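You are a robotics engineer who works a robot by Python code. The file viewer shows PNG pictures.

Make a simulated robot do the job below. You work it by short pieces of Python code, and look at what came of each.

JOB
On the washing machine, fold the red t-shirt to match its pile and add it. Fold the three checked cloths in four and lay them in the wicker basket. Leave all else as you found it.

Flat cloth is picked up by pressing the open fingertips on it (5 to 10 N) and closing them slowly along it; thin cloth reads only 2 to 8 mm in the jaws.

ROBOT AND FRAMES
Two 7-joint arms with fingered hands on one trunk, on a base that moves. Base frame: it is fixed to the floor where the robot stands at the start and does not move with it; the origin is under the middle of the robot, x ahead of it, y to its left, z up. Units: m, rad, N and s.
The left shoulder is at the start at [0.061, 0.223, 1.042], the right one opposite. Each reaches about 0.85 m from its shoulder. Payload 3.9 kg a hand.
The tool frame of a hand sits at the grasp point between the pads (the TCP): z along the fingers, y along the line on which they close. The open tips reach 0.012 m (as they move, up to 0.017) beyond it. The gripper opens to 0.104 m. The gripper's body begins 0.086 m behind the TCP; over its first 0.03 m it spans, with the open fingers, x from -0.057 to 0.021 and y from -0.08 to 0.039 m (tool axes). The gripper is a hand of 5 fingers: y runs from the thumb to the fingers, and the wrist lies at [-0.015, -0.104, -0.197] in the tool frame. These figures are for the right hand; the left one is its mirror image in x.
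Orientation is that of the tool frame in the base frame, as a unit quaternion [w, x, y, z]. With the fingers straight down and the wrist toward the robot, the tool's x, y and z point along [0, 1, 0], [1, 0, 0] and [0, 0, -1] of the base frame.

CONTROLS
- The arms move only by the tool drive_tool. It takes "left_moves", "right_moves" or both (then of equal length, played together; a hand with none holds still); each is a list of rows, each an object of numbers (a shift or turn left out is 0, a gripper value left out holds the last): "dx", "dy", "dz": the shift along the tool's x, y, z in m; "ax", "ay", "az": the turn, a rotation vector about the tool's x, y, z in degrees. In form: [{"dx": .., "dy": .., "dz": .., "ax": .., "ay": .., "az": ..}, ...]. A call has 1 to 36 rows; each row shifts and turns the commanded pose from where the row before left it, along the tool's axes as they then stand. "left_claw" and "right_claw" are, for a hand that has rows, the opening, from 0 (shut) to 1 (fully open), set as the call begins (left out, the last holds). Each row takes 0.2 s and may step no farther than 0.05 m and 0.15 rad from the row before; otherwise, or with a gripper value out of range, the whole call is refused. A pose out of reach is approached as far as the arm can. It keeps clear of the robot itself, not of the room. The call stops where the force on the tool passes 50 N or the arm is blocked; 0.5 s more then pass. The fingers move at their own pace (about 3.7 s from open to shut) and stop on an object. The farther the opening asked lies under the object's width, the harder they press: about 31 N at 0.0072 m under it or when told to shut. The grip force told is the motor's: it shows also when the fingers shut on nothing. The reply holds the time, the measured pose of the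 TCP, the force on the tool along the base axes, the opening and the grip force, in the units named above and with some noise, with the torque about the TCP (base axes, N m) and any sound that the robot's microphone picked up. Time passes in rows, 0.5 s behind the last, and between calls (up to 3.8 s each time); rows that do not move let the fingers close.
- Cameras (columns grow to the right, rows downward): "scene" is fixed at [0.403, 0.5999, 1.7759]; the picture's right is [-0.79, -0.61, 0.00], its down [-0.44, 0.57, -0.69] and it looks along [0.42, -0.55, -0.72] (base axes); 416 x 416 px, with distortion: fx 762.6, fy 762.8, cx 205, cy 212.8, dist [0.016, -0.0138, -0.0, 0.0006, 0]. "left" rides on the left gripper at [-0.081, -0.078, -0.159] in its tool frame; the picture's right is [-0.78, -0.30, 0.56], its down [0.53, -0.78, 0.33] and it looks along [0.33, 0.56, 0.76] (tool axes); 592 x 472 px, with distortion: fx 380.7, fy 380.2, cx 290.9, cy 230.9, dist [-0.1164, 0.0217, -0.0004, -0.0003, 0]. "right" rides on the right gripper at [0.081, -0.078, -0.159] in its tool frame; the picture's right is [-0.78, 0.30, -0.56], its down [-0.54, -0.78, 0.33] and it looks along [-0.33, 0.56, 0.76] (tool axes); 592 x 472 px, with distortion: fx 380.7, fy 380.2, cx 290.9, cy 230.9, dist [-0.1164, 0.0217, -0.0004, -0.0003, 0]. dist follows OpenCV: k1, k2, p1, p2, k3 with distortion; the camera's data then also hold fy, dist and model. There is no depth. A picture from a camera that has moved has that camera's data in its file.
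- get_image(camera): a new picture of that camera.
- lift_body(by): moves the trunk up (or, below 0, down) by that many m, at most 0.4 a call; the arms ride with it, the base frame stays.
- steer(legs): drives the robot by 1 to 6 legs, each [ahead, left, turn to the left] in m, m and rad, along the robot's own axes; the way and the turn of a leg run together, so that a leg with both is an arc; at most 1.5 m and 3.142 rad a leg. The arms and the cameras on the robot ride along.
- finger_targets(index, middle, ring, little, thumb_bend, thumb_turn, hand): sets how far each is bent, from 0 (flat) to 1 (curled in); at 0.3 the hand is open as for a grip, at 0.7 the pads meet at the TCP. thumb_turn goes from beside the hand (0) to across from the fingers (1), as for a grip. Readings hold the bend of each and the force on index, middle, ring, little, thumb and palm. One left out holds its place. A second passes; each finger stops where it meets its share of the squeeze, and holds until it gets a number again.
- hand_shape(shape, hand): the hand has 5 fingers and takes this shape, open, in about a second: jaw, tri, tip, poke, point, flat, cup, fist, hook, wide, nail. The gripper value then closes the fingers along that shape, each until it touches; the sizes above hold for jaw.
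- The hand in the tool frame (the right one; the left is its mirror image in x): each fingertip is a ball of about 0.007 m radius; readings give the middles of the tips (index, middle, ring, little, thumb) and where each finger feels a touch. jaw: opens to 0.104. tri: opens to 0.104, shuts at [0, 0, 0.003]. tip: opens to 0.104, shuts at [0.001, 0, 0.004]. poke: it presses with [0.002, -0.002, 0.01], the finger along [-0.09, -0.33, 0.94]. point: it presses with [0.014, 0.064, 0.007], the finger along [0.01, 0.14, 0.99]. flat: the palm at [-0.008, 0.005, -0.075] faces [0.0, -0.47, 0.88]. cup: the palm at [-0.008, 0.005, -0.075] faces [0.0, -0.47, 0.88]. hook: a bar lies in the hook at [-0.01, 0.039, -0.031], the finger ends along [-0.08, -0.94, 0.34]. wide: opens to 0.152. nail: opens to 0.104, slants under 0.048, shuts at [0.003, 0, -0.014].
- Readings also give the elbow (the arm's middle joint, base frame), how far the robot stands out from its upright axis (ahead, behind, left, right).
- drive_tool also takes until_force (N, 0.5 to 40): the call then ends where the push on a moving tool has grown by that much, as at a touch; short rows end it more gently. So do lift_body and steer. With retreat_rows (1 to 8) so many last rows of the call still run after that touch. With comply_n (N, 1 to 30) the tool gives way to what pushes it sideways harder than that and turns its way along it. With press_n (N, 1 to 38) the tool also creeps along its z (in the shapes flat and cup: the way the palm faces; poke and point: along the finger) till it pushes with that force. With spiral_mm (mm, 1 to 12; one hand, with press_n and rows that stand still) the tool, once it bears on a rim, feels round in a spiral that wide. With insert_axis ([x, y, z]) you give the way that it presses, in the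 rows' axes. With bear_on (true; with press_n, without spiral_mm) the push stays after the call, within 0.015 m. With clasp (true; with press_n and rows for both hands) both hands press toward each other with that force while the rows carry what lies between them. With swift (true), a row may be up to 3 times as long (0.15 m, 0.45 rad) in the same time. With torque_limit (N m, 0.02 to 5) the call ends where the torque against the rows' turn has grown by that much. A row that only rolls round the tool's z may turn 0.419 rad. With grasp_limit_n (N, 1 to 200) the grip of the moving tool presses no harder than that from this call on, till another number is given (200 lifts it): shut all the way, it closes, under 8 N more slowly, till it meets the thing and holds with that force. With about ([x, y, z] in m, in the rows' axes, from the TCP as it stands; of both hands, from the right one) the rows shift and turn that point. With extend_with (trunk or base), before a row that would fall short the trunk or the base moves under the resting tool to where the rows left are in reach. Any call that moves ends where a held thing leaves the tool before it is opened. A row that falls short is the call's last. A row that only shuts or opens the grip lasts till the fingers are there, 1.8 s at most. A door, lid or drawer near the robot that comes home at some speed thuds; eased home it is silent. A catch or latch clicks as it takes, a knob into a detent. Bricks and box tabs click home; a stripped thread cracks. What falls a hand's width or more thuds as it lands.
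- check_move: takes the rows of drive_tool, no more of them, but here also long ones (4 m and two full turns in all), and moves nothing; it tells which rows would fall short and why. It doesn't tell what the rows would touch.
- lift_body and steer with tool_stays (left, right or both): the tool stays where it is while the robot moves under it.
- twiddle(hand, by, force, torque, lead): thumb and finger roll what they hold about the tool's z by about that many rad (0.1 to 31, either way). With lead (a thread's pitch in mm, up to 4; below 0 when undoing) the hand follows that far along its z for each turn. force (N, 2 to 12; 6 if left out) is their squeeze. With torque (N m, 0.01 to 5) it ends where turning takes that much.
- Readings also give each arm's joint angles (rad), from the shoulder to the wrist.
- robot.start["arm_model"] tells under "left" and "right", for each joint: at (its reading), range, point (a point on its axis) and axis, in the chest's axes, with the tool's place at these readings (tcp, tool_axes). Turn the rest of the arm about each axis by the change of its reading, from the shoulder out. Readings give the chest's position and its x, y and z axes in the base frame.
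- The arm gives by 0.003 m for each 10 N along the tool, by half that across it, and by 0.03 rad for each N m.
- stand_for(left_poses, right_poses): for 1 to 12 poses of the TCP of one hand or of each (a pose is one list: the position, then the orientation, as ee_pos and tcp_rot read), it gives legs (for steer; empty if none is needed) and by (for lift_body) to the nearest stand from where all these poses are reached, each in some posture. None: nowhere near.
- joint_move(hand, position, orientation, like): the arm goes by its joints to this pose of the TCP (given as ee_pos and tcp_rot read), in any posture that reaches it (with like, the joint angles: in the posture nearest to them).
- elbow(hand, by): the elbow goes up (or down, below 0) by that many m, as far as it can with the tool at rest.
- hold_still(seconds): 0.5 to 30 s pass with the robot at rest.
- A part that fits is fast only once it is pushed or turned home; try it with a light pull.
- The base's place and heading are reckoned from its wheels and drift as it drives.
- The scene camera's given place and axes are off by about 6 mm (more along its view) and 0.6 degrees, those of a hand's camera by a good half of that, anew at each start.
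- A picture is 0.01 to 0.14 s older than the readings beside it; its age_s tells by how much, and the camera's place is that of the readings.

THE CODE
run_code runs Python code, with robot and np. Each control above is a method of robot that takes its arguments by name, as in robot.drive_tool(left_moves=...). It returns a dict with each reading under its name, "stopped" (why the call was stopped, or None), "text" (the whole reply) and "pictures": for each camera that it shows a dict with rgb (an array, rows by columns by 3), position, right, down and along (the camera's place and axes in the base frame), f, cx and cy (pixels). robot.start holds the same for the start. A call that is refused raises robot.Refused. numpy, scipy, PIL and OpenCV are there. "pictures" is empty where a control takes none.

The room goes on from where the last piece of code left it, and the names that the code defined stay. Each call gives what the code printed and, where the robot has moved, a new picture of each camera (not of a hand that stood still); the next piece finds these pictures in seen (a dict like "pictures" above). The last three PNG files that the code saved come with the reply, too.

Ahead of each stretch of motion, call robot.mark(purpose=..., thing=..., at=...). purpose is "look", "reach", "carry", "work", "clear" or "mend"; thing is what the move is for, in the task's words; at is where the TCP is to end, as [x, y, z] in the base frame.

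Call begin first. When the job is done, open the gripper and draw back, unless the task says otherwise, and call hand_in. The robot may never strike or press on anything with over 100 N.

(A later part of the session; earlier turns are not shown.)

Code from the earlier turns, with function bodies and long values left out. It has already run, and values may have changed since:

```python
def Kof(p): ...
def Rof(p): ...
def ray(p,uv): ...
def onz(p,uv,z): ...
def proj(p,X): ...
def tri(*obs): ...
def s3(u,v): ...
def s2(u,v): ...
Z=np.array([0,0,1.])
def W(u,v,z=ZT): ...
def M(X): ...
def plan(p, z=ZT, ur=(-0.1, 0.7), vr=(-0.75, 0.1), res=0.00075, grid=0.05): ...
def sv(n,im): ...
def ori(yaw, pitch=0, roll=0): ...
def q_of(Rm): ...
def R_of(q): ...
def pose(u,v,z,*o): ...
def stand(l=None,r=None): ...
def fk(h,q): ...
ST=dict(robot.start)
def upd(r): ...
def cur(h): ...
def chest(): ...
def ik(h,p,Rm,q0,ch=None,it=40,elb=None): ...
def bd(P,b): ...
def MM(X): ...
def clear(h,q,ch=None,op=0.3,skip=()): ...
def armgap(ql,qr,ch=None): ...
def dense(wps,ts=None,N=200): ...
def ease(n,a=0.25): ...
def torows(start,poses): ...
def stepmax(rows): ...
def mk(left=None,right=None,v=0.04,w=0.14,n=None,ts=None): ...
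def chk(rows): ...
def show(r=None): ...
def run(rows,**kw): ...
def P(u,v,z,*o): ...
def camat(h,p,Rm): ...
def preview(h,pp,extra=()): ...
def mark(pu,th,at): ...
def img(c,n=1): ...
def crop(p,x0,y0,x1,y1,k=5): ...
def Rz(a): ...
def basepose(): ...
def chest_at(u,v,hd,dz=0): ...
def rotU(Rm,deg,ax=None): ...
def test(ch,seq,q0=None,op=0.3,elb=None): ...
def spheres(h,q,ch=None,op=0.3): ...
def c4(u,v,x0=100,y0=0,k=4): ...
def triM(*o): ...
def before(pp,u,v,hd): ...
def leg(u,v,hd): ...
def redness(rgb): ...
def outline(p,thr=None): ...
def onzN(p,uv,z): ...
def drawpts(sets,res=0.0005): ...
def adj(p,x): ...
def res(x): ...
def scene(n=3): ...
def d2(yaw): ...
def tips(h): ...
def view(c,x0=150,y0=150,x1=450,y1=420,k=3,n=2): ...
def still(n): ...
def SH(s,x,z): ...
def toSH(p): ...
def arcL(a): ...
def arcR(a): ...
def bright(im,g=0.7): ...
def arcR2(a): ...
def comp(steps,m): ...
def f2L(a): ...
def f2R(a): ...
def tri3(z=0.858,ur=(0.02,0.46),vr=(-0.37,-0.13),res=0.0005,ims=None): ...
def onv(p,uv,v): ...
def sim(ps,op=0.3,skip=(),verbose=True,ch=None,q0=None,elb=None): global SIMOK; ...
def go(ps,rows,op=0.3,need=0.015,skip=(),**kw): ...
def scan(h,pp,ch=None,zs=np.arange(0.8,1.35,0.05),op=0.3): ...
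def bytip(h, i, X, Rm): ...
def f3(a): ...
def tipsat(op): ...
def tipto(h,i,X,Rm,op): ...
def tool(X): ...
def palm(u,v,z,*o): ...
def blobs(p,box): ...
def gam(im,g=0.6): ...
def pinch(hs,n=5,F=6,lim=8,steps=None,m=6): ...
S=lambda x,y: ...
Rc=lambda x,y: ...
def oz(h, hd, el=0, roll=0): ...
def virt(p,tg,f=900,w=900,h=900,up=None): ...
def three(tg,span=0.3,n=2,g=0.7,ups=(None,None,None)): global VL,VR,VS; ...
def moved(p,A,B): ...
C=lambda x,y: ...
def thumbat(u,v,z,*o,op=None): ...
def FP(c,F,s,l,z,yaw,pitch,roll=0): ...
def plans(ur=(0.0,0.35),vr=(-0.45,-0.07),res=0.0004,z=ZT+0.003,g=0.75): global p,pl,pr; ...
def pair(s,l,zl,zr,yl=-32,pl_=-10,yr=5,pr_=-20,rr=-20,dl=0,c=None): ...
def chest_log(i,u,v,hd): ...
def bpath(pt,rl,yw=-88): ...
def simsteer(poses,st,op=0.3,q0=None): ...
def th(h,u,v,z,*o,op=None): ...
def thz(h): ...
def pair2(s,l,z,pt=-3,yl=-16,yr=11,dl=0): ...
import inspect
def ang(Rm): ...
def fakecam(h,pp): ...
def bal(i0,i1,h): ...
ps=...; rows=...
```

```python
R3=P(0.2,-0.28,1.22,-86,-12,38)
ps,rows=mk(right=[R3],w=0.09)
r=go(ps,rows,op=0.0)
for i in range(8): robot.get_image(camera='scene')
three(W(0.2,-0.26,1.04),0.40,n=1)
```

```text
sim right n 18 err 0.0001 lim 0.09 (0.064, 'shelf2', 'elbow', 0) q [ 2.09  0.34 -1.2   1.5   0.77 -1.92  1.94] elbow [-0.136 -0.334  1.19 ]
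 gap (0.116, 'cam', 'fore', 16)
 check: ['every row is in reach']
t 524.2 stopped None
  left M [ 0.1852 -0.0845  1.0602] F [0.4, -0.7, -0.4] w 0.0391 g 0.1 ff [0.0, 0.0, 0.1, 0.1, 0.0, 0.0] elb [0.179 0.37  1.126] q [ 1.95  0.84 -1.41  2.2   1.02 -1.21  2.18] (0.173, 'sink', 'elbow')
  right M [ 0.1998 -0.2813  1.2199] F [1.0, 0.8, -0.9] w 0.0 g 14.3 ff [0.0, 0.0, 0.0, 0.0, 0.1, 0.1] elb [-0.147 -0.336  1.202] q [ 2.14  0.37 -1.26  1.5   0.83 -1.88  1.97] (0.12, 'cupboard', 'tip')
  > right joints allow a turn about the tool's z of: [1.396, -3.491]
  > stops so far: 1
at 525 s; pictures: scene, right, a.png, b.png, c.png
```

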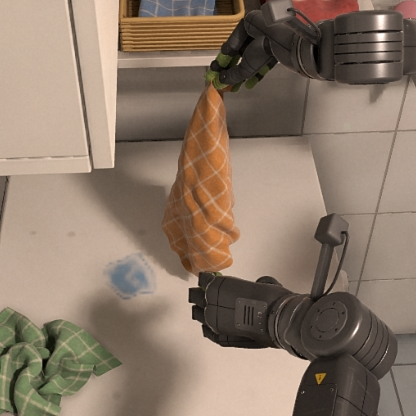

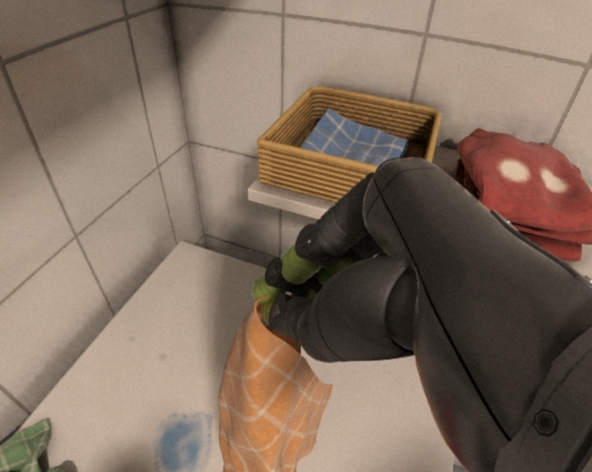

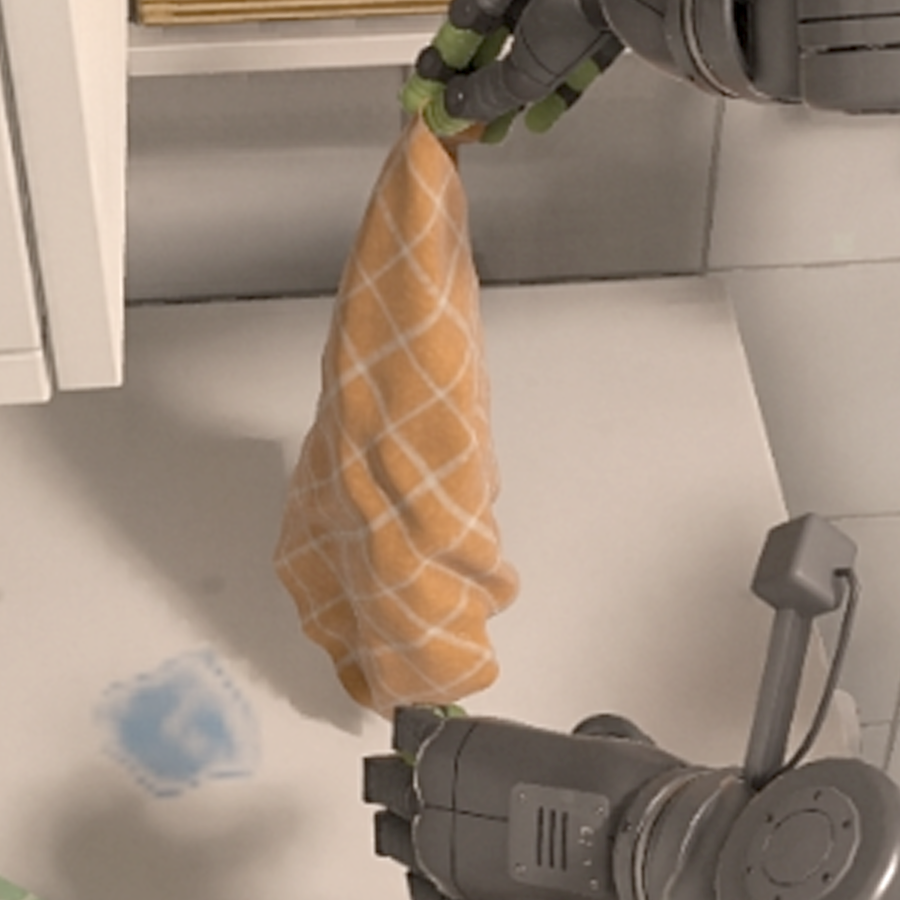

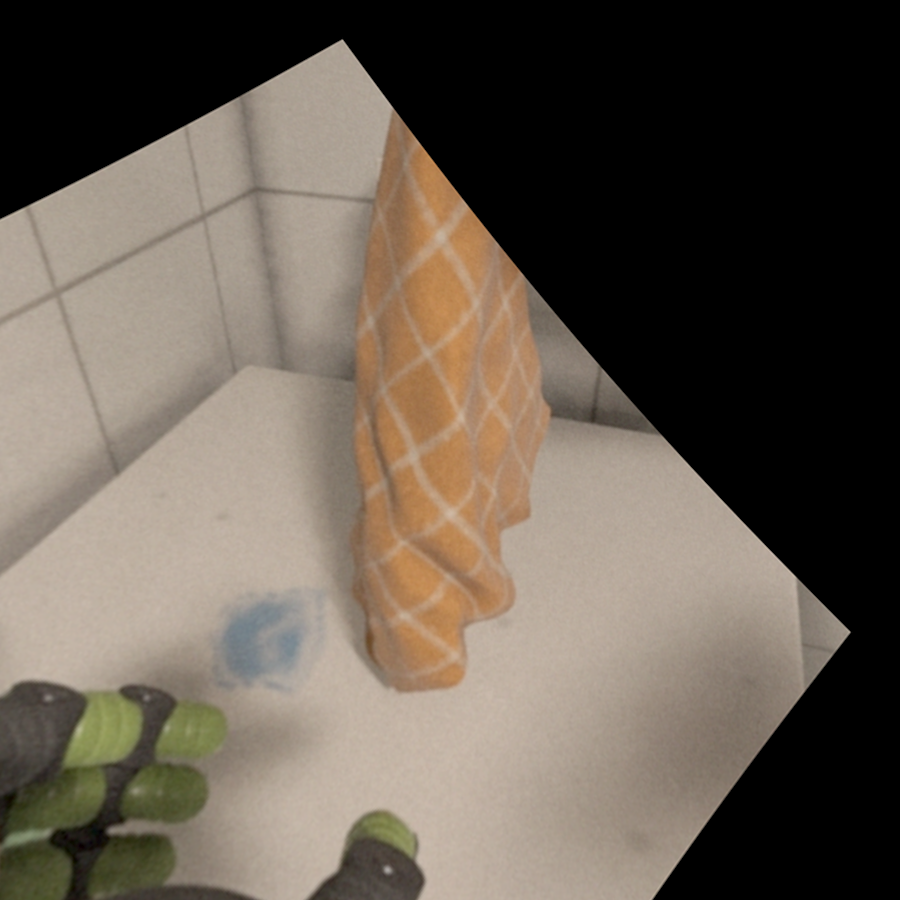

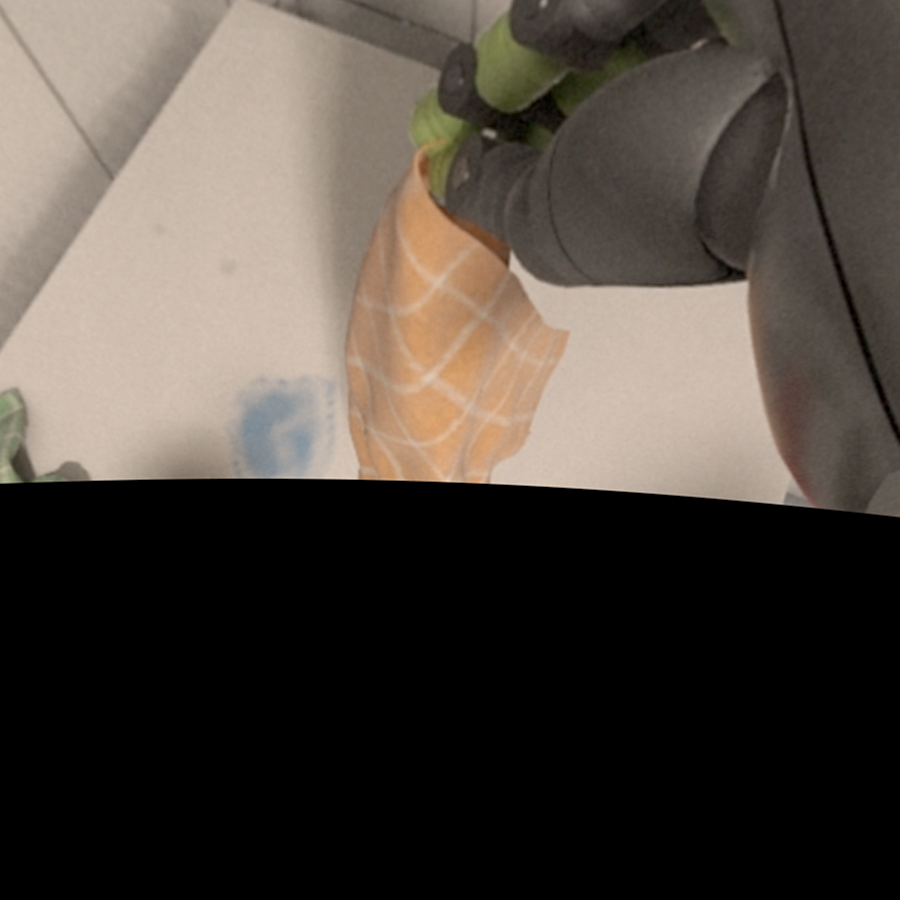

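```python
for o in[(-10,-35,-25),(-25,-35,-25),(-25,-45,-20),(-15,-25,-30),(-30,-30,-15),(-10,-50,-30)]:
    for pos in[(0.19,-0.31,1.215)]:
        ps,rows=mk(right=[P(*pos,*o)],w=0.14);print(o,pos);sim(ps,0.0);chk(rows)
```

```text
(-10, -35, -25) (0.19, -0.31, 1.215)
 sim right n 12 err 0.0001 lim 0.14 (0.104, 'cupboard', 'fing', 7) q [ 2.22  0.61 -1.47  1.72  0.84 -1.34  0.82] elbow [-0.215 -0.38   1.206]
 gap (0.086, 'cam', 'cam', 8)
 check: ['every row is in reach']
(-25, -35, -25) (0.19, -0.31, 1.215)
 sim right n 11 err 0.0002 lim 0.13 (0.101, 'cupboard', 'fing', 8) q [ 2.27  0.46 -1.55  1.63  0.78 -1.58  0.97] elbow [-0.183 -0.348  1.229]
 gap (0.067, 'cam', 'cam', 10)
 check: ['every row is in reach']
(-25, -45, -20) (0.19, -0.31, 1.215)
 sim right n 11 err 0.0001 lim 0.13 (0.108, 'cupboard', 'fing', 7) q [ 2.25  0.55 -1.57  1.78  0.63 -1.5   1.15] elbow [-0.201 -0.368  1.216]
 gap (0.066, 'cam', 'cam', 8)
 check: ['every row is in reach']
(-15, -25, -30) (0.19, -0.31, 1.215)
 sim right n 13 err 0.0002 lim 0.13 (0.097, 'cupboard', 'fing', 9) q [ 2.27  0.47 -1.49  1.55  0.93 -1.53  0.7 ] elbow [-0.183 -0.349  1.228]
 gap (0.077, 'cam', 'cam', 11)
 check: ['every row is in reach']
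(-30, -30, -15) (0.19, -0.31, 1.215)
 sim right n 10 err 0.0001 lim 0.14 (0.1, 'cupboard', 'fing', 8) q [ 2.24  0.47 -1.45  1.56  0.88 -1.58  0.97] elbow [-0.182 -0.352  1.221]
 gap (0.089, 'cam', 'cam', 9)
 check: ['every row is in reach']
(-10, -50, -30) (0.19, -0.31, 1.215)
 sim right n 12 err 0.0001 lim 0.14 (0.107, 'shelf2', 'elbow', 11) q [ 2.24  0.64 -1.62  1.89  0.49 -1.35  1.13] elbow [-0.224 -0.384  1.206]
 gap (0.065, 'cam', 'cam', 8)
 check: ['every row is in reach']
at 525 s; pictures: scene
```

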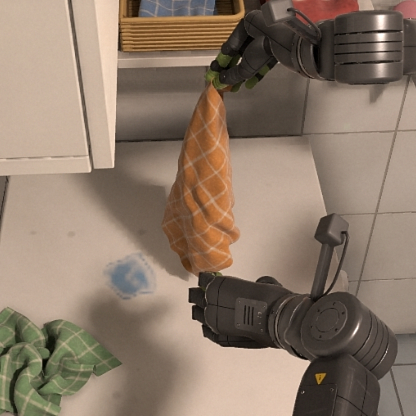

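```python
R4=P(0.19,-0.32,1.215,-20,-38,-28)
ps,rows=mk(right=[R4],w=0.1)
r=go(ps,rows,op=0.0)
for i in range(8): robot.get_image(camera='scene')
three(W(0.19,-0.28,1.04),0.40,n=1)
```

```text
sim right n 16 err 0.0001 lim 0.13 (0.103, 'cupboard', 'fing', 11) q [ 2.27  0.52 -1.57  1.7   0.72 -1.51  0.96] elbow [-0.197 -0.361  1.222]
 gap (0.074, 'cam', 'cam', 12)
 check: ['every row is in reach']
t 528.1 stopped None
  left M [ 0.1852 -0.0848  1.0604] F [0.2, -0.5, -0.4] w 0.0391 g 0.1 ff [0.1, 0.0, 0.1, 0.0, 0.0, 0.0] elb [0.179 0.37  1.126] q [ 1.95  0.84 -1.41  2.2   1.02 -1.21  2.17] (0.174, 'sink', 'elbow')
  right M [ 0.1891 -0.3203  1.2156] F [1.4, 1.0, -0.8] w 0.0 g 13.4 ff [0.0, 0.0, 0.0, 0.0, 0.1, 0.0] elb [-0.197 -0.362  1.222] q [ 2.26  0.52 -1.56  1.7   0.71 -1.52  0.96] (0.105, 'cupboard', 'fing')
  > right joints allow a turn about the tool's z of: [2.094, -2.269]
  > stops so far: 1
at 530 s; pictures: scene, right, a.png, b.png, c.png
```

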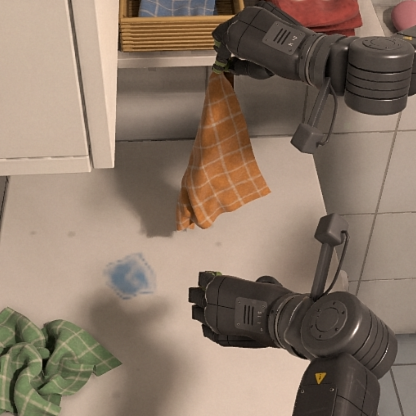

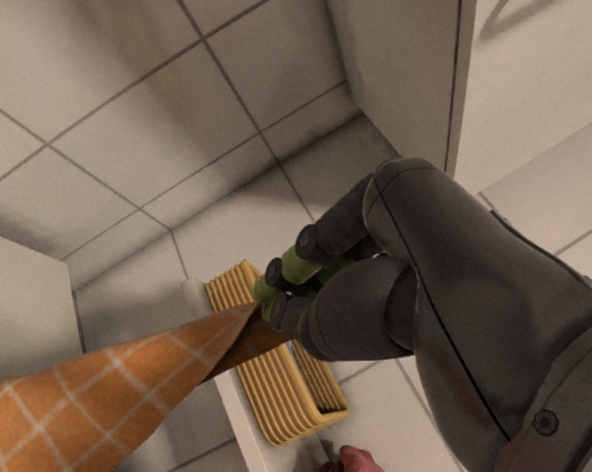

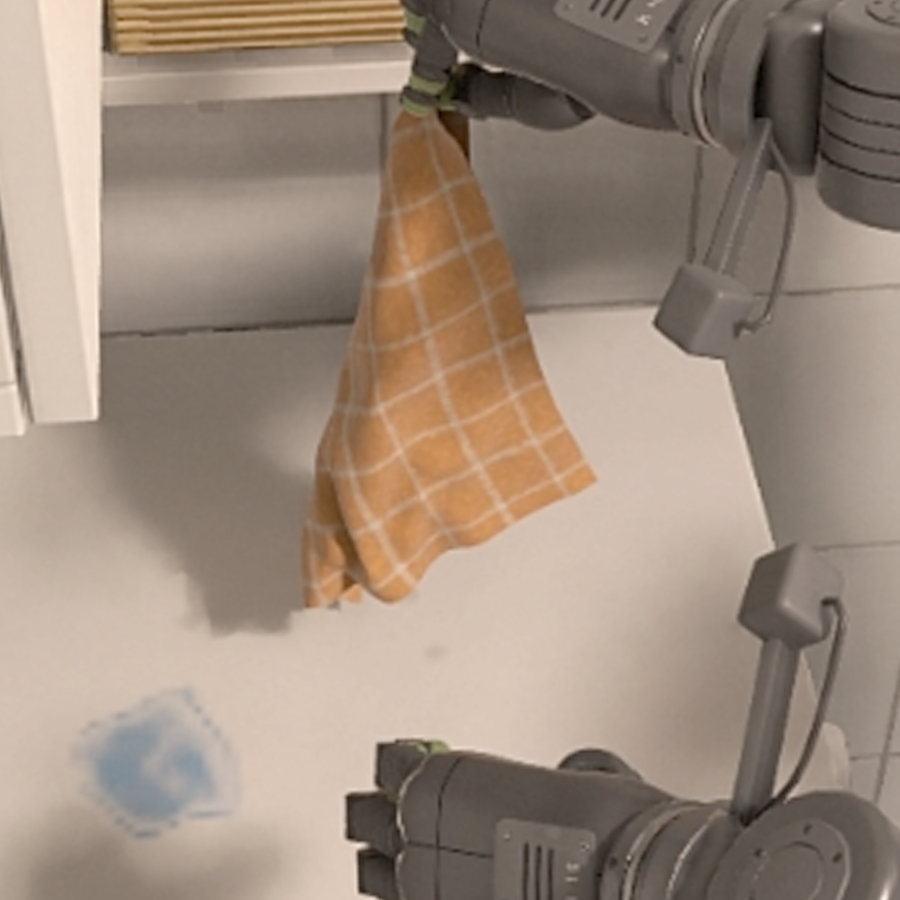

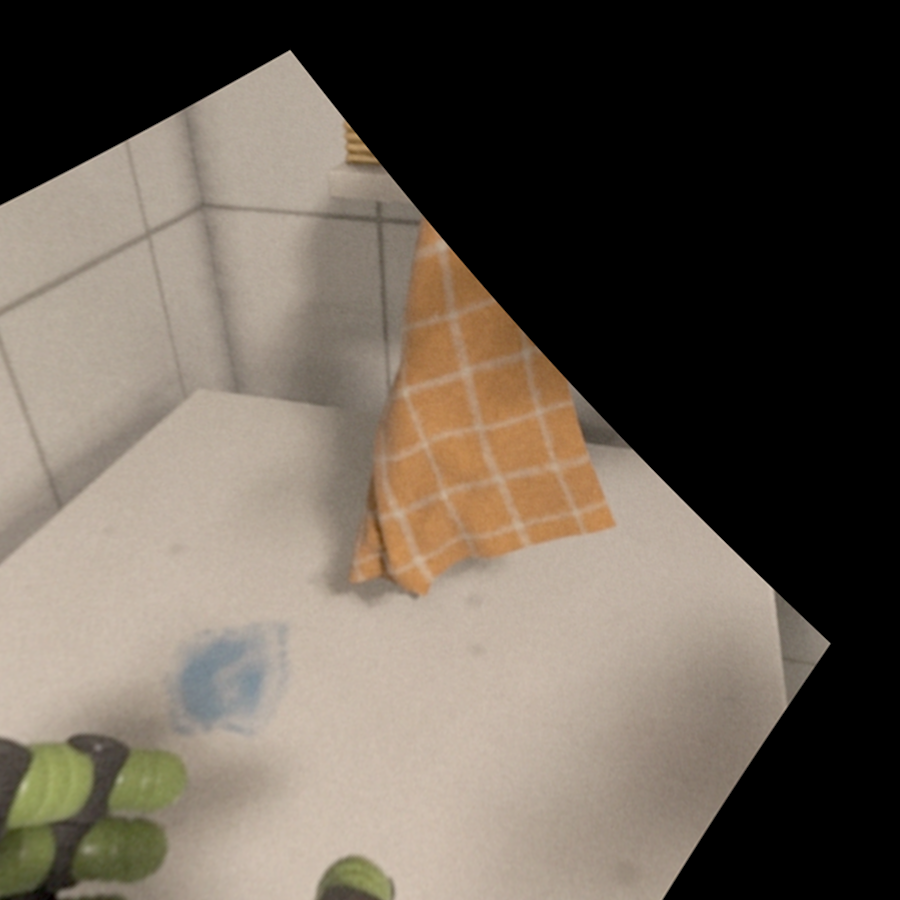

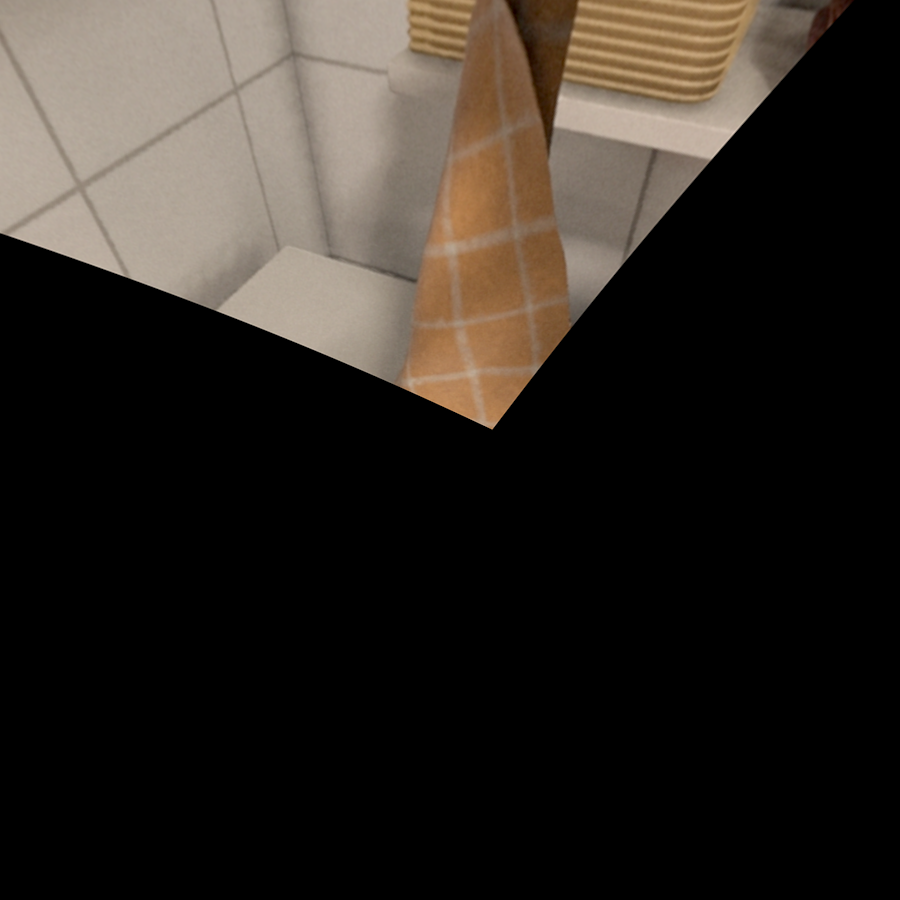

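```python
three(W(0.16,-0.30,1.0),0.22,n=3)
```

```text
at 530 s; pictures: a.png, b.png, c.png
```

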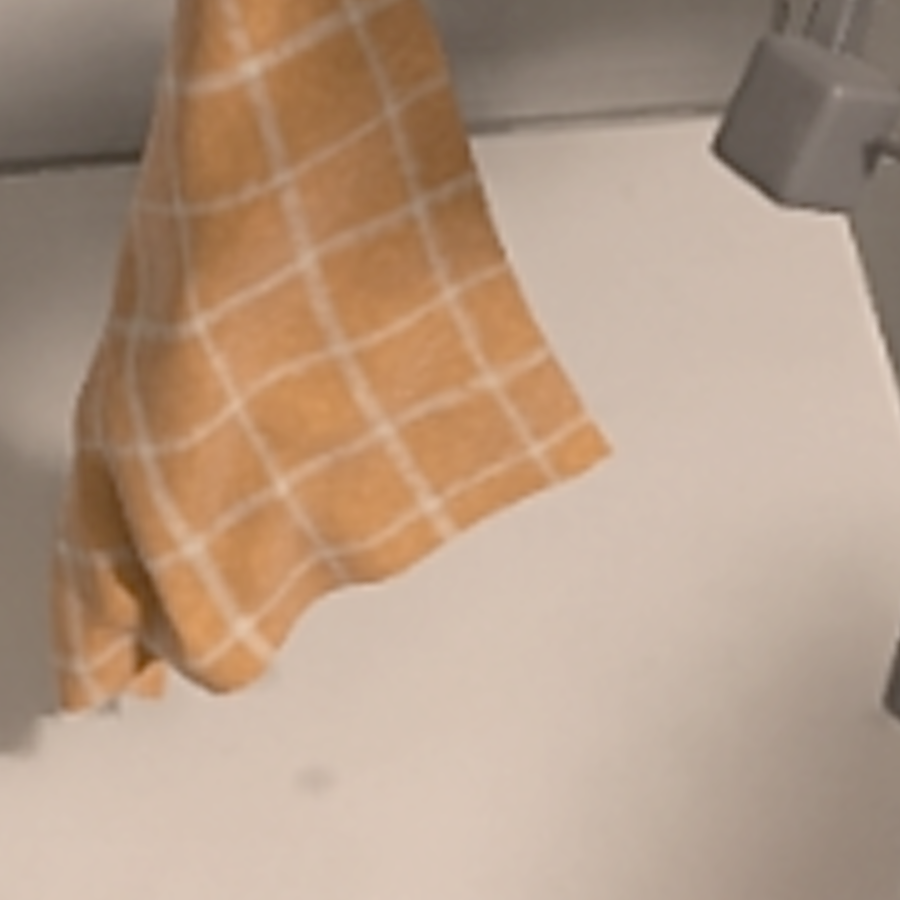

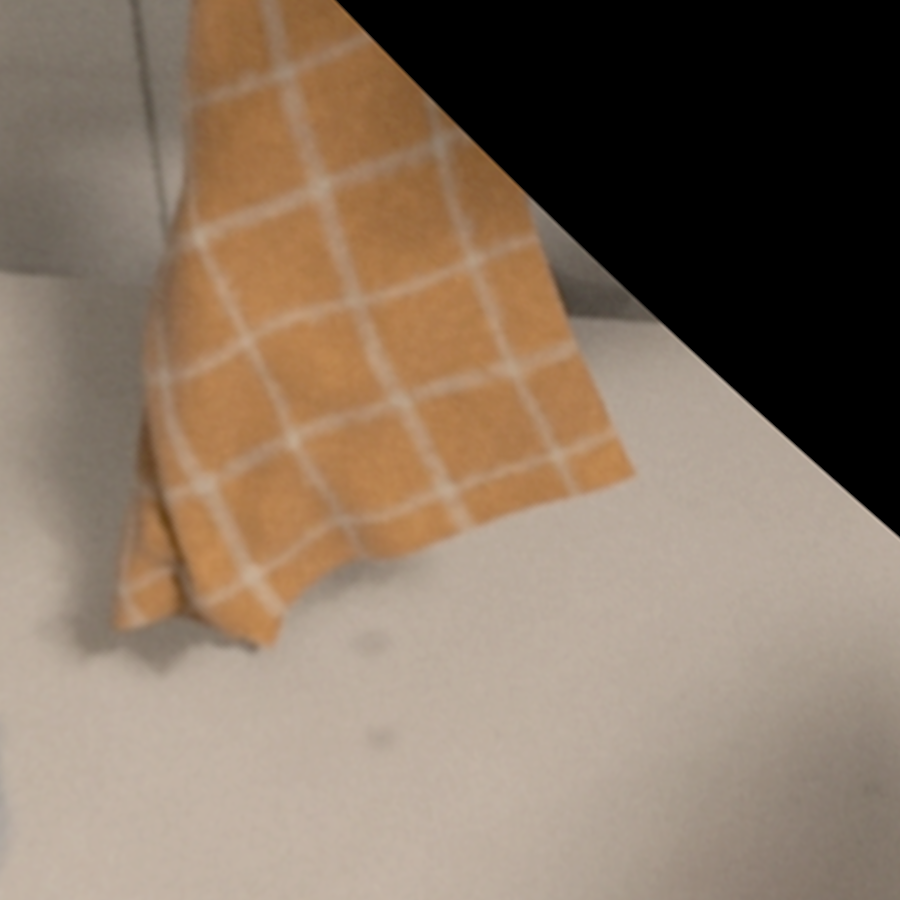

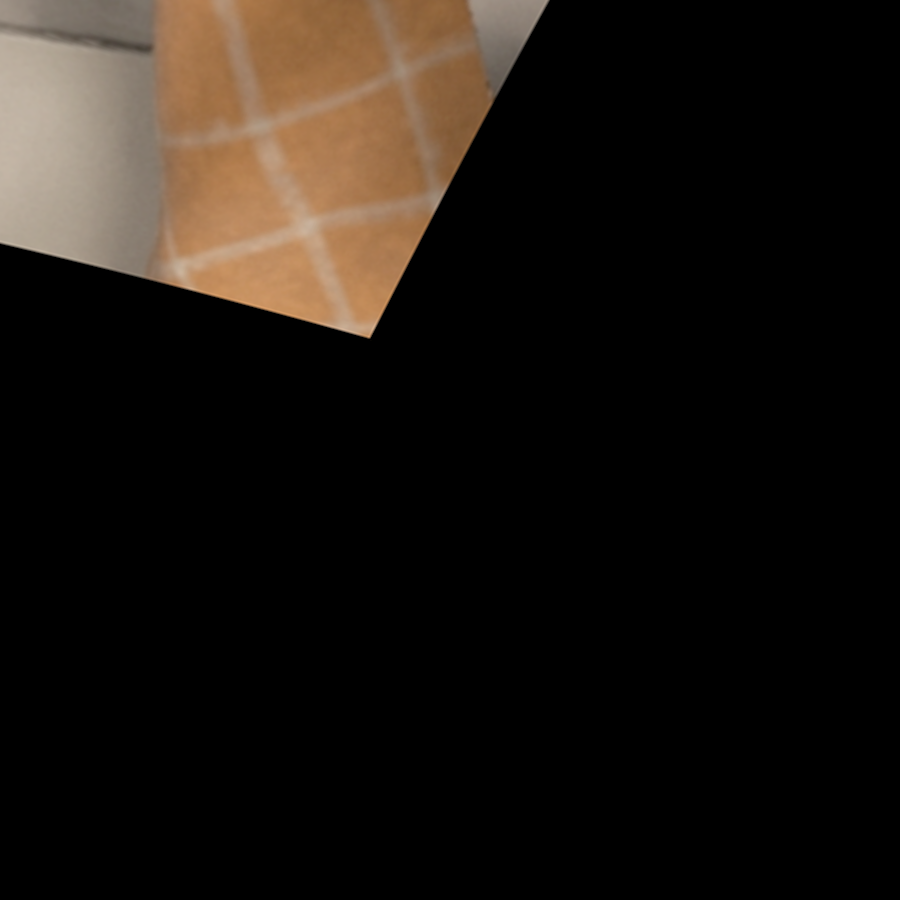

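```python
for nm,a,b in[('B',(612,452),(636,474)),('x11',(536,452),(560,457)),('x12',(490,381),(513,369)),('x13',(451,296),(474,261)),('x21',(434,506),(448,493)),('x22',(387,428),(402,400)),('x31',(326,555),(344,520)),('x41',(243,630),(252,575))]:
    print(nm,triM((VS,a),(VL,b)))
```

```text
B (array([ 0.1163, -0.3116,  0.9862]), [0.0028, 0.0028])
x11 (array([ 0.1356, -0.3117,  0.9888]), [0.003, 0.003])
x12 (array([ 0.1478, -0.3075,  1.0178]), [0.0027, 0.0027])
x13 (array([ 0.1574, -0.3056,  1.0482]), [0.0027, 0.0027])
x21 (array([ 0.1626, -0.3059,  0.9785]), [0.0024, 0.0024])
x22 (array([ 0.174 , -0.3047,  1.0077]), [0.0024, 0.0024])
x31 (array([ 0.1901, -0.3053,  0.9657]), [0.0026, 0.0026])
x41 (array([ 0.2127, -0.2939,  0.9532]), [0.0024, 0.0024])
at 530 s; pictures: none, as the robot has not moved
```

```python
qs0={h:ST[h+'_joint angles'] for h in('left','right')}
pA=M(cur('right')[0]);G0=np.array([0.138,-0.311,0.998])
def rotz(a): c,s=np.cos(np.radians(a)),np.sin(np.radians(a));return np.array([[c,-s,0],[s,c,0],[0,0,1]])
for dy in(-25,-35,-45):
  for A in[(0.19,-0.32,1.215),(0.22,-0.27,1.2),(0.24,-0.30,1.19),(0.16,-0.28,1.2)]:
    G=np.array(A)+rotz(dy)@(G0-pA)
    for hd,el in[(-60,-25)]:
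        print(dy,A,np.round(G,3),hd,el)
        q=dict(qs0)
        for a in(0.33,0.66,1):
            Rp=P(*(pA+a*(np.array(A)-pA)),-20+a*dy,-38,-28);Lp=(W(*G),oz('left',-97+a*(hd+97),el))
            for h,pp in(('left',Lp),('right',Rp)): q[h],e=ik(h,*pp,q[h],None,it=60)
        test(chest(),[{'left':Lp,'right':Rp}],q0=q)
```

```text
-25 (0.19, -0.32, 1.215) [ 0.148 -0.29   0.997] -60 -25
 l e0.000 (0.129, 'machine', 'knuck') q[ 1.7 -0.1 -1.6  1.6  0.3 -1.8  3. ] el[0.13 0.07 1.07] | r e0.000 (0.092, 'cupboard', 'cam') q[ 2.3  0.2 -1.7  1.4  0.7 -1.9  1.1] el[-0.14 -0.3   1.24] | (0.051, 'cam', 'fore')
-25 (0.22, -0.27, 1.2) [ 0.178 -0.24   0.982] -60 -25
 l e0.000 (0.104, 'sink', 'elbow') q[ 1.6  0.1 -1.6  1.8  0.3 -1.8  2.9] el[0.16 0.12 1.05] | r e0.000 (0.068, 'cupboard', 'knuck') q[ 2.2  0.1 -1.7  1.3  0.7 -1.9  1.1] el[-0.1  -0.26  1.23] | (0.056, 'cam', 'fore')
-25 (0.24, -0.3, 1.19) [ 0.198 -0.27   0.972] -60 -25
 l e0.000 (0.101, 'sink', 'elbow') q[ 1.6  0.  -1.6  1.6  0.3 -1.7  2.9] el[0.15 0.11 1.04] | r e0.000 (0.056, 'cupboard', 'knuck') q[ 2.2  0.1 -1.7  1.2  0.6 -1.8  1.1] el[-0.1  -0.26  1.22] | (0.059, 'cam', 'fore')
-25 (0.16, -0.28, 1.2) [ 0.118 -0.25   0.982] -60 -25
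 l e0.001 (0.114, 'machine', 'knuck') q[ 1.6 -0.1 -1.6  1.8  0.3 -2.   3. ] el[0.13 0.09 1.04] | r e0.000 (0.125, 'cupboard', 'knuck') q[ 2.3  0.2 -1.7  1.6  0.8 -2.   1.2] el[-0.14 -0.29  1.25] | (0.063, 'cam', 'fore')
-35 (0.19, -0.32, 1.215) [ 0.154 -0.283  0.997] -60 -25
 l e0.000 (0.129, 'machine', 'knuck') q[ 1.7 -0.1 -1.6  1.6  0.3 -1.8  3. ] el[0.13 0.08 1.06] | r e0.000 (0.061, 'cupboard', 'cam') q[ 2.3  0.1 -1.7  1.2  0.7 -2.   1.1] el[-0.11 -0.27  1.24] | (0.045, 'cam', 'fore')
-35 (0.22, -0.27, 1.2) [ 0.184 -0.233  0.982] -60 -25
 l e0.000 (0.1, 'sink', 'elbow') q[ 1.6  0.1 -1.6  1.8  0.3 -1.8  2.9] el[0.16 0.13 1.05] | r e0.000 (0.05, 'cupboard', 'cam') q[ 2.2 -0.  -1.7  1.1  0.7 -2.   1.1] el[-0.08 -0.22  1.23] | (0.048, 'cam', 'fore')
-35 (0.24, -0.3, 1.19) [ 0.204 -0.263  0.972] -60 -25
 l e0.000 (0.097, 'sink', 'elbow') q[ 1.6  0.  -1.5  1.6  0.2 -1.7  2.9] el[0.15 0.12 1.04] | r e0.000 (0.05, 'cupboard', 'knuck') q[ 2.2 -0.  -1.7  1.   0.6 -1.9  1.1] el[-0.08 -0.22  1.22] | (0.051, 'cam', 'fore')
-35 (0.16, -0.28, 1.2) [ 0.124 -0.243  0.982] -60 -25
 l e0.000 (0.112, 'sink', 'elbow') q[ 1.6 -0.  -1.6  1.8  0.3 -2.   3. ] el[0.14 0.09 1.04] | r e0.000 (0.094, 'cupboard', 'cam') q[ 2.4  0.1 -1.9  1.4  1.  -2.   1.3] el[-0.14 -0.25  1.28] | (0.076, 'cam', 'fore')
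-45 (0.19, -0.32, 1.215) [ 0.16  -0.277  0.997] -60 -25
 l e0.000 (0.129, 'machine', 'knuck') q[ 1.7 -0.1 -1.6  1.6  0.3 -1.8  2.9] el[0.14 0.09 1.06] | r e0.000 (0.035, 'cupboard', 'cam') q[ 2.3 -0.  -1.9  1.   0.8 -2.   1.2] el[-0.1  -0.23  1.25] | (0.052, 'cam', 'fore')
-45 (0.22, -0.27, 1.2) [ 0.19  -0.227  0.982] -60 -25
 l e0.000 (0.097, 'sink', 'elbow') q[ 1.6  0.1 -1.5  1.8  0.3 -1.8  2.9] el[0.17 0.14 1.04] | r e0.000 (0.037, 'cupboard', 'cam') q[ 2.3 -0.2 -1.8  0.8  0.8 -2.   1.1] el[-0.07 -0.18  1.23] | (0.049, 'cam', 'fore')
-45 (0.24, -0.3, 1.19) [ 0.21  -0.257  0.972] -60 -25
 l e0.000 (0.094, 'sink', 'elbow') q[ 1.6  0.1 -1.5  1.7  0.2 -1.7  2.9] el[0.16 0.12 1.04] | r e0.000 (0.036, 'cupboard', 'fore') q[ 2.2 -0.2 -1.8  0.7  0.6 -1.9  1.1] el[-0.05 -0.18  1.2 ] | (0.048, 'cam', 'fore')
-45 (0.16, -0.28, 1.2) [ 0.13  -0.237  0.982] -60 -25
 l e0.000 (0.109, 'sink', 'elbow') q[ 1.6 -0.  -1.6  1.8  0.3 -2.   3. ] el[0.14 0.1  1.04] | r e0.000 (0.067, 'cupboard', 'cam') q[ 2.5 -0.  -2.1  1.2  1.2 -2.   1.4] el[-0.12 -0.2   1.29] | (0.083, 'cam', 'fore')
at 530 s; pictures: none, as the robot has not moved
```

```python
R5=P(0.2,-0.30,1.21,-50,-38,-28)
Lr=oz('left',-66,-33);G=W(0.16,-0.267,0.995)
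L5=(G-0.085*Lr[:,2],Lr)
mark('reach','orange checked cloth',G)
ps,rows=mk(left=[L5],right=[R5],w=0.06,v=0.02)
r=go(ps,rows,op=0.45,left_claw=0.45)
for i in range(8): robot.get_image(camera='scene')
three(G+0.01*Z,0.22,n=2)
```

```text
sim left n 12 err 0.0001 lim 0.05 (0.174, 'sink', 'elbow', 0) q [ 1.93  0.13 -1.54  1.97  0.7  -1.87  2.95] elbow [0.161 0.145 1.14 ]
 sim right n 12 err 0.0001 lim 0.07 (0.07, 'cupboard', 'cam', 11) q [ 2.27  0.13 -1.67  1.28  0.68 -1.93  1.11] elbow [-0.112 -0.268  1.239]
 gap (-0.004, 'cam', 'fore', 10)
 check: ['every row is in reach']
t 532.9 stopped None
  left M [ 0.13   -0.2022  1.0417] F [0.2, -0.8, -0.6] w 0.0452 g 0.0 ff [0.1, 0.1, 0.0, 0.0, 0.0, 0.0] elb [0.161 0.145 1.14 ] q [ 1.93  0.13 -1.52  1.97  0.71 -1.88  2.94] (0.185, 'cupboard', 'elbow')
  right M [ 0.2    -0.3001  1.2101] F [1.4, 0.8, -0.9] w 0.0 g 13.6 ff [0.1, 0.1, 0.0, 0.0, 0.0, 0.0] elb [-0.114 -0.269  1.24 ] q [ 2.27  0.14 -1.67  1.29  0.69 -1.94  1.11] (0.071, 'cupboard', 'cam')
  > left joints allow a turn about the tool's z of: [2.618, -0.175]
  > right joints allow a turn about the tool's z of: [0.873, -2.094]
  > stops so far: 1
at 533 s; pictures: scene, right, left, a.png, b.png, c.png
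```

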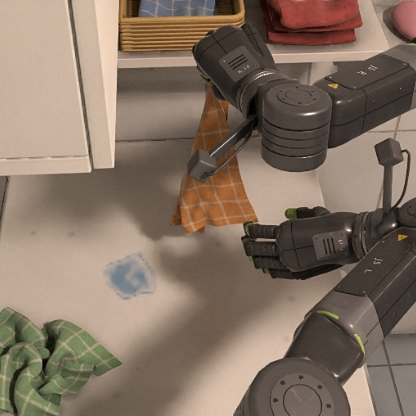

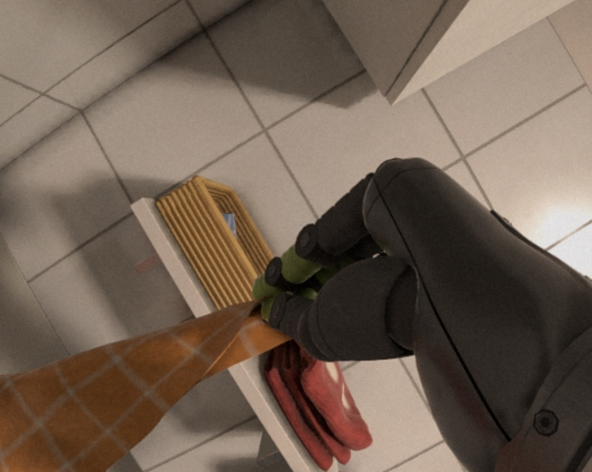

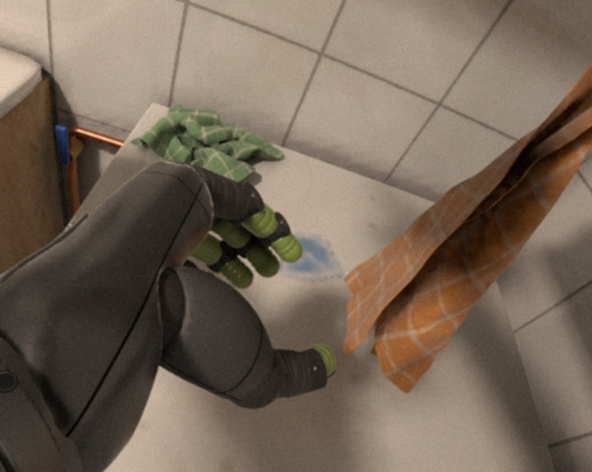

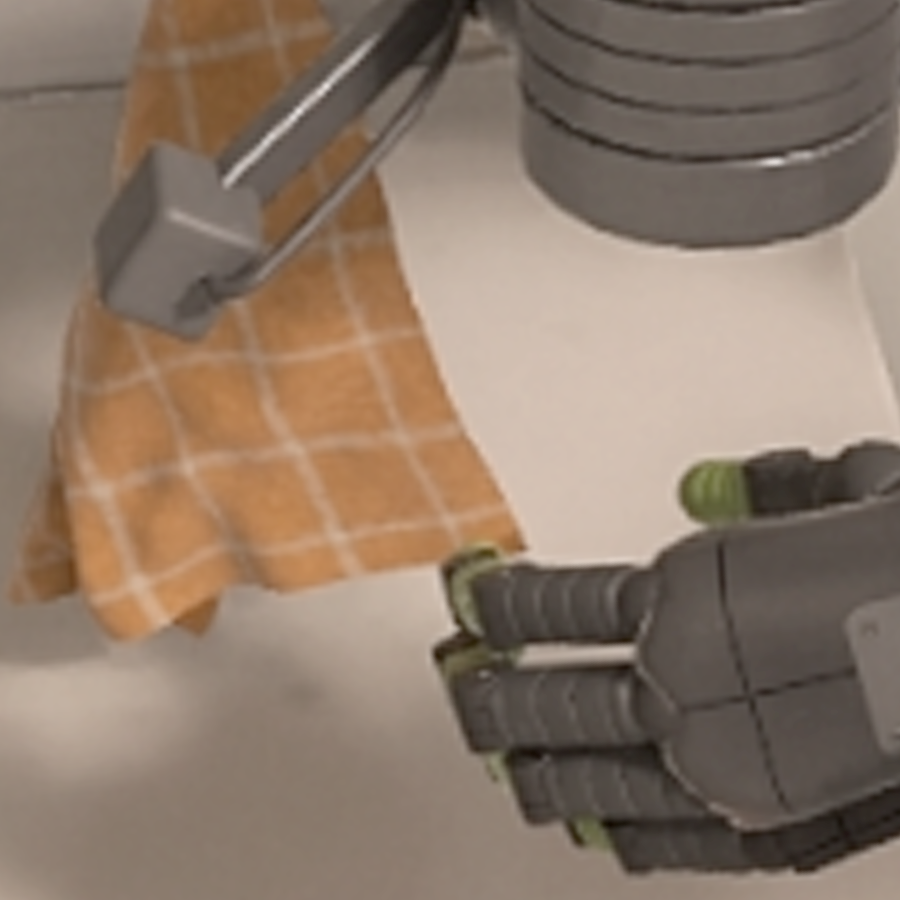

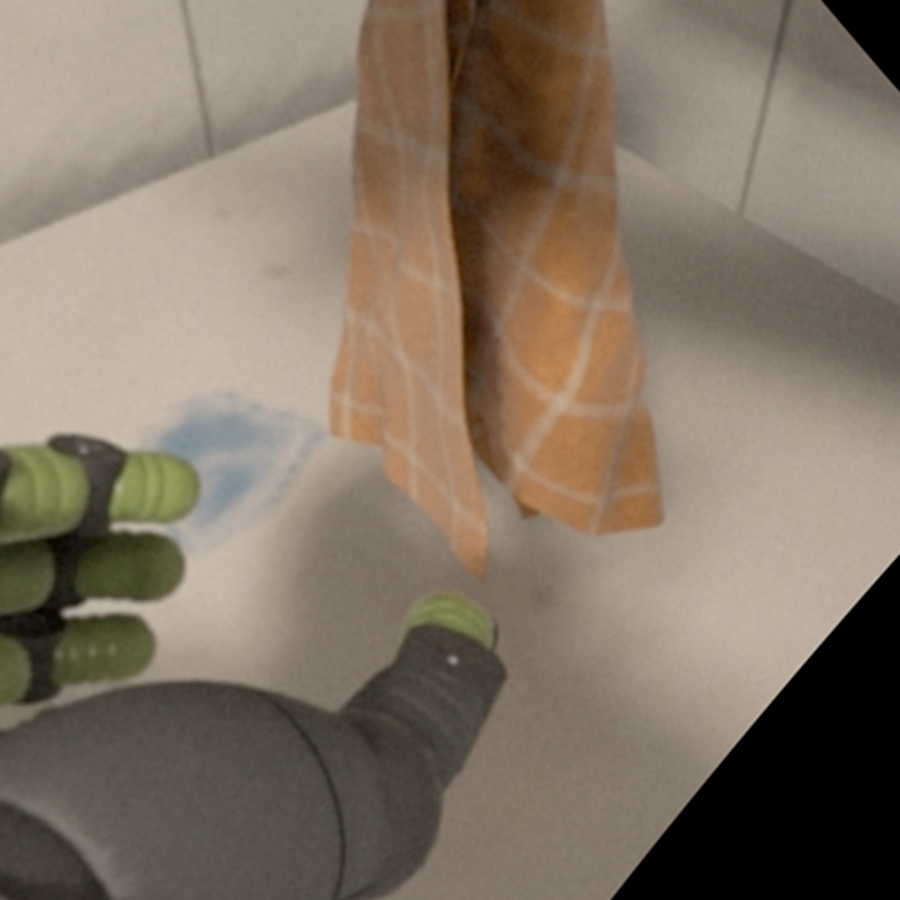

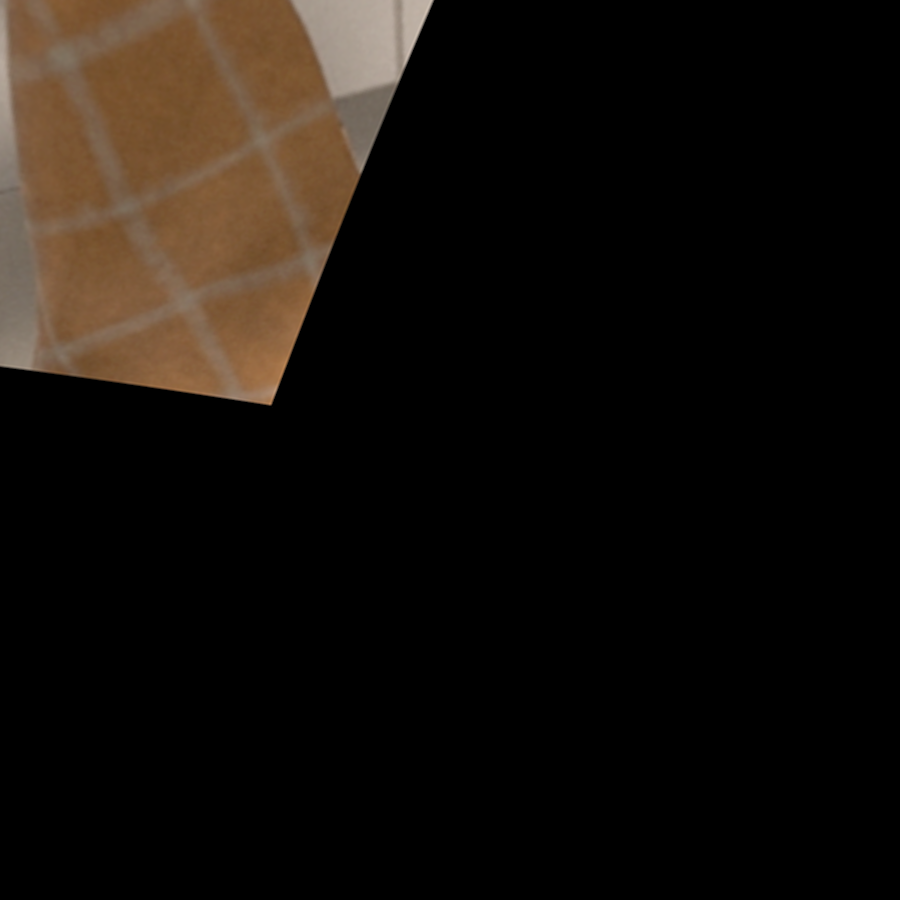

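```python
src=inspect.getsource(sim).replace("global SIMOK","global SIMOK,SIMGAP").replace("    SIMOK=min(w[0] for w in worst.values())","    SIMOK=min(w[0] for w in worst.values());SIMGAP=gap[0]")
exec(src)
def go(ps,rows,op=0.3,need=0.015,skip=(),gap=0.008,**kw):
    sim(ps,op,skip)
    if SIMOK<need: print('NOT RUN: clearance',SIMOK);return None
    if SIMGAP<gap: print('NOT RUN: gap',SIMGAP);return None
    if not chk(rows): print('NOT RUN: reach');return None
    r=run(rows,**kw);show(r);return r
for nm,a,b in[('B',(526,549),(483,579)),('x11',(447,521),(461,511)),('x12',(404,437),(447,410)),('x21',(337,533),(415,465)),('x22',(295,447),(404,358)),('x41',(137,592),(345,400))]:
    print(nm,triM((VS,a),(VL,b)))
print(tips('left'));print(armgap(ST['left_joint angles'],ST['right_joint angles'],None))
```

```text
B (array([ 0.142 , -0.2628,  0.973 ]), [0.0009, 0.0009])
x11 (array([ 0.1606, -0.271 ,  0.977 ]), [0.0007, 0.0007])
x12 (array([ 0.1707, -0.2745,  1.0046]), [0.0009, 0.0009])
x21 (array([ 0.1873, -0.2766,  0.9695]), [0.0001, 0.0001])
x22 (array([ 0.1973, -0.2808,  0.9993]), [0.0015, 0.0015])
x41 (array([ 0.2387, -0.2862,  0.9478]), [0.0019, 0.0019])
[[ 0.1607 -0.1966  1.0445]
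 [ 0.1571 -0.187   1.0299]
 [ 0.152  -0.1752  1.0184]
 [ 0.1471 -0.1585  1.0121]
 [ 0.1033 -0.2173  1.0406]]
(-0.005, 'cam', 'fore')
at 533 s; pictures: none, as the robot has not moved
```

```python
Lr=oz('left',-63,-31);G=W(0.1636,-0.272,0.986)-0.003*Lr[:,2]
mark('reach','orange checked cloth',G)
ps,rows=mk(left=[(G-0.04*Lr[:,2],oz('left',-65,-32)),(G,Lr)],w=0.06,v=0.015)
r=go(ps,rows,op=0.4,left_claw=0.4,gap=-0.006)
three(G,0.14,n=2);print(tips('left'),armgap(ST['left_joint angles'],ST['right_joint angles'],None))
```

```text
sim left n 8 err 0.0001 lim 0.02 (0.128, 'machine', 'knuck', 7) q [ 1.83 -0.01 -1.66  1.67  0.56 -1.73  2.98] elbow [0.143 0.1   1.104]
 gap (-0.002, 'cam', 'fore', 0)
 check: ['every row is in reach']
t 534.9 stopped None
  left M [ 0.1634 -0.2708  0.9877] F [0.4, -0.6, -0.8] w 0.0422 g 0.0 ff [0.0, 0.0, 0.0, 0.1, 0.0, 0.0] elb [0.145 0.101 1.079] q [ 1.75 -0.01 -1.57  1.67  0.46 -1.78  2.9 ] (0.13, 'machine', 'knuck')
  right M [ 0.1999 -0.2996  1.2103] F [1.6, 0.9, -1.1] w 0.0 g 13.7 ff [0.0, 0.0, 0.0, 0.0, 0.0, 0.1] elb [-0.113 -0.268  1.24 ] q [ 2.28  0.13 -1.67  1.29  0.69 -1.94  1.11] (0.071, 'cupboard', 'cam')
  > left joints allow a turn about the tool's z of: [3.316, -0.698]
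  > stops so far: 1
[[ 0.1912 -0.2638  0.9906]
 [ 0.1879 -0.2564  0.9766]
 [ 0.1817 -0.246   0.9649]
 [ 0.1752 -0.228   0.9575]
 [ 0.1385 -0.2865  0.9859]] (0.048, 'cam', 'fore')
at 535 s; pictures: scene, left, a.png, b.png, c.png
```

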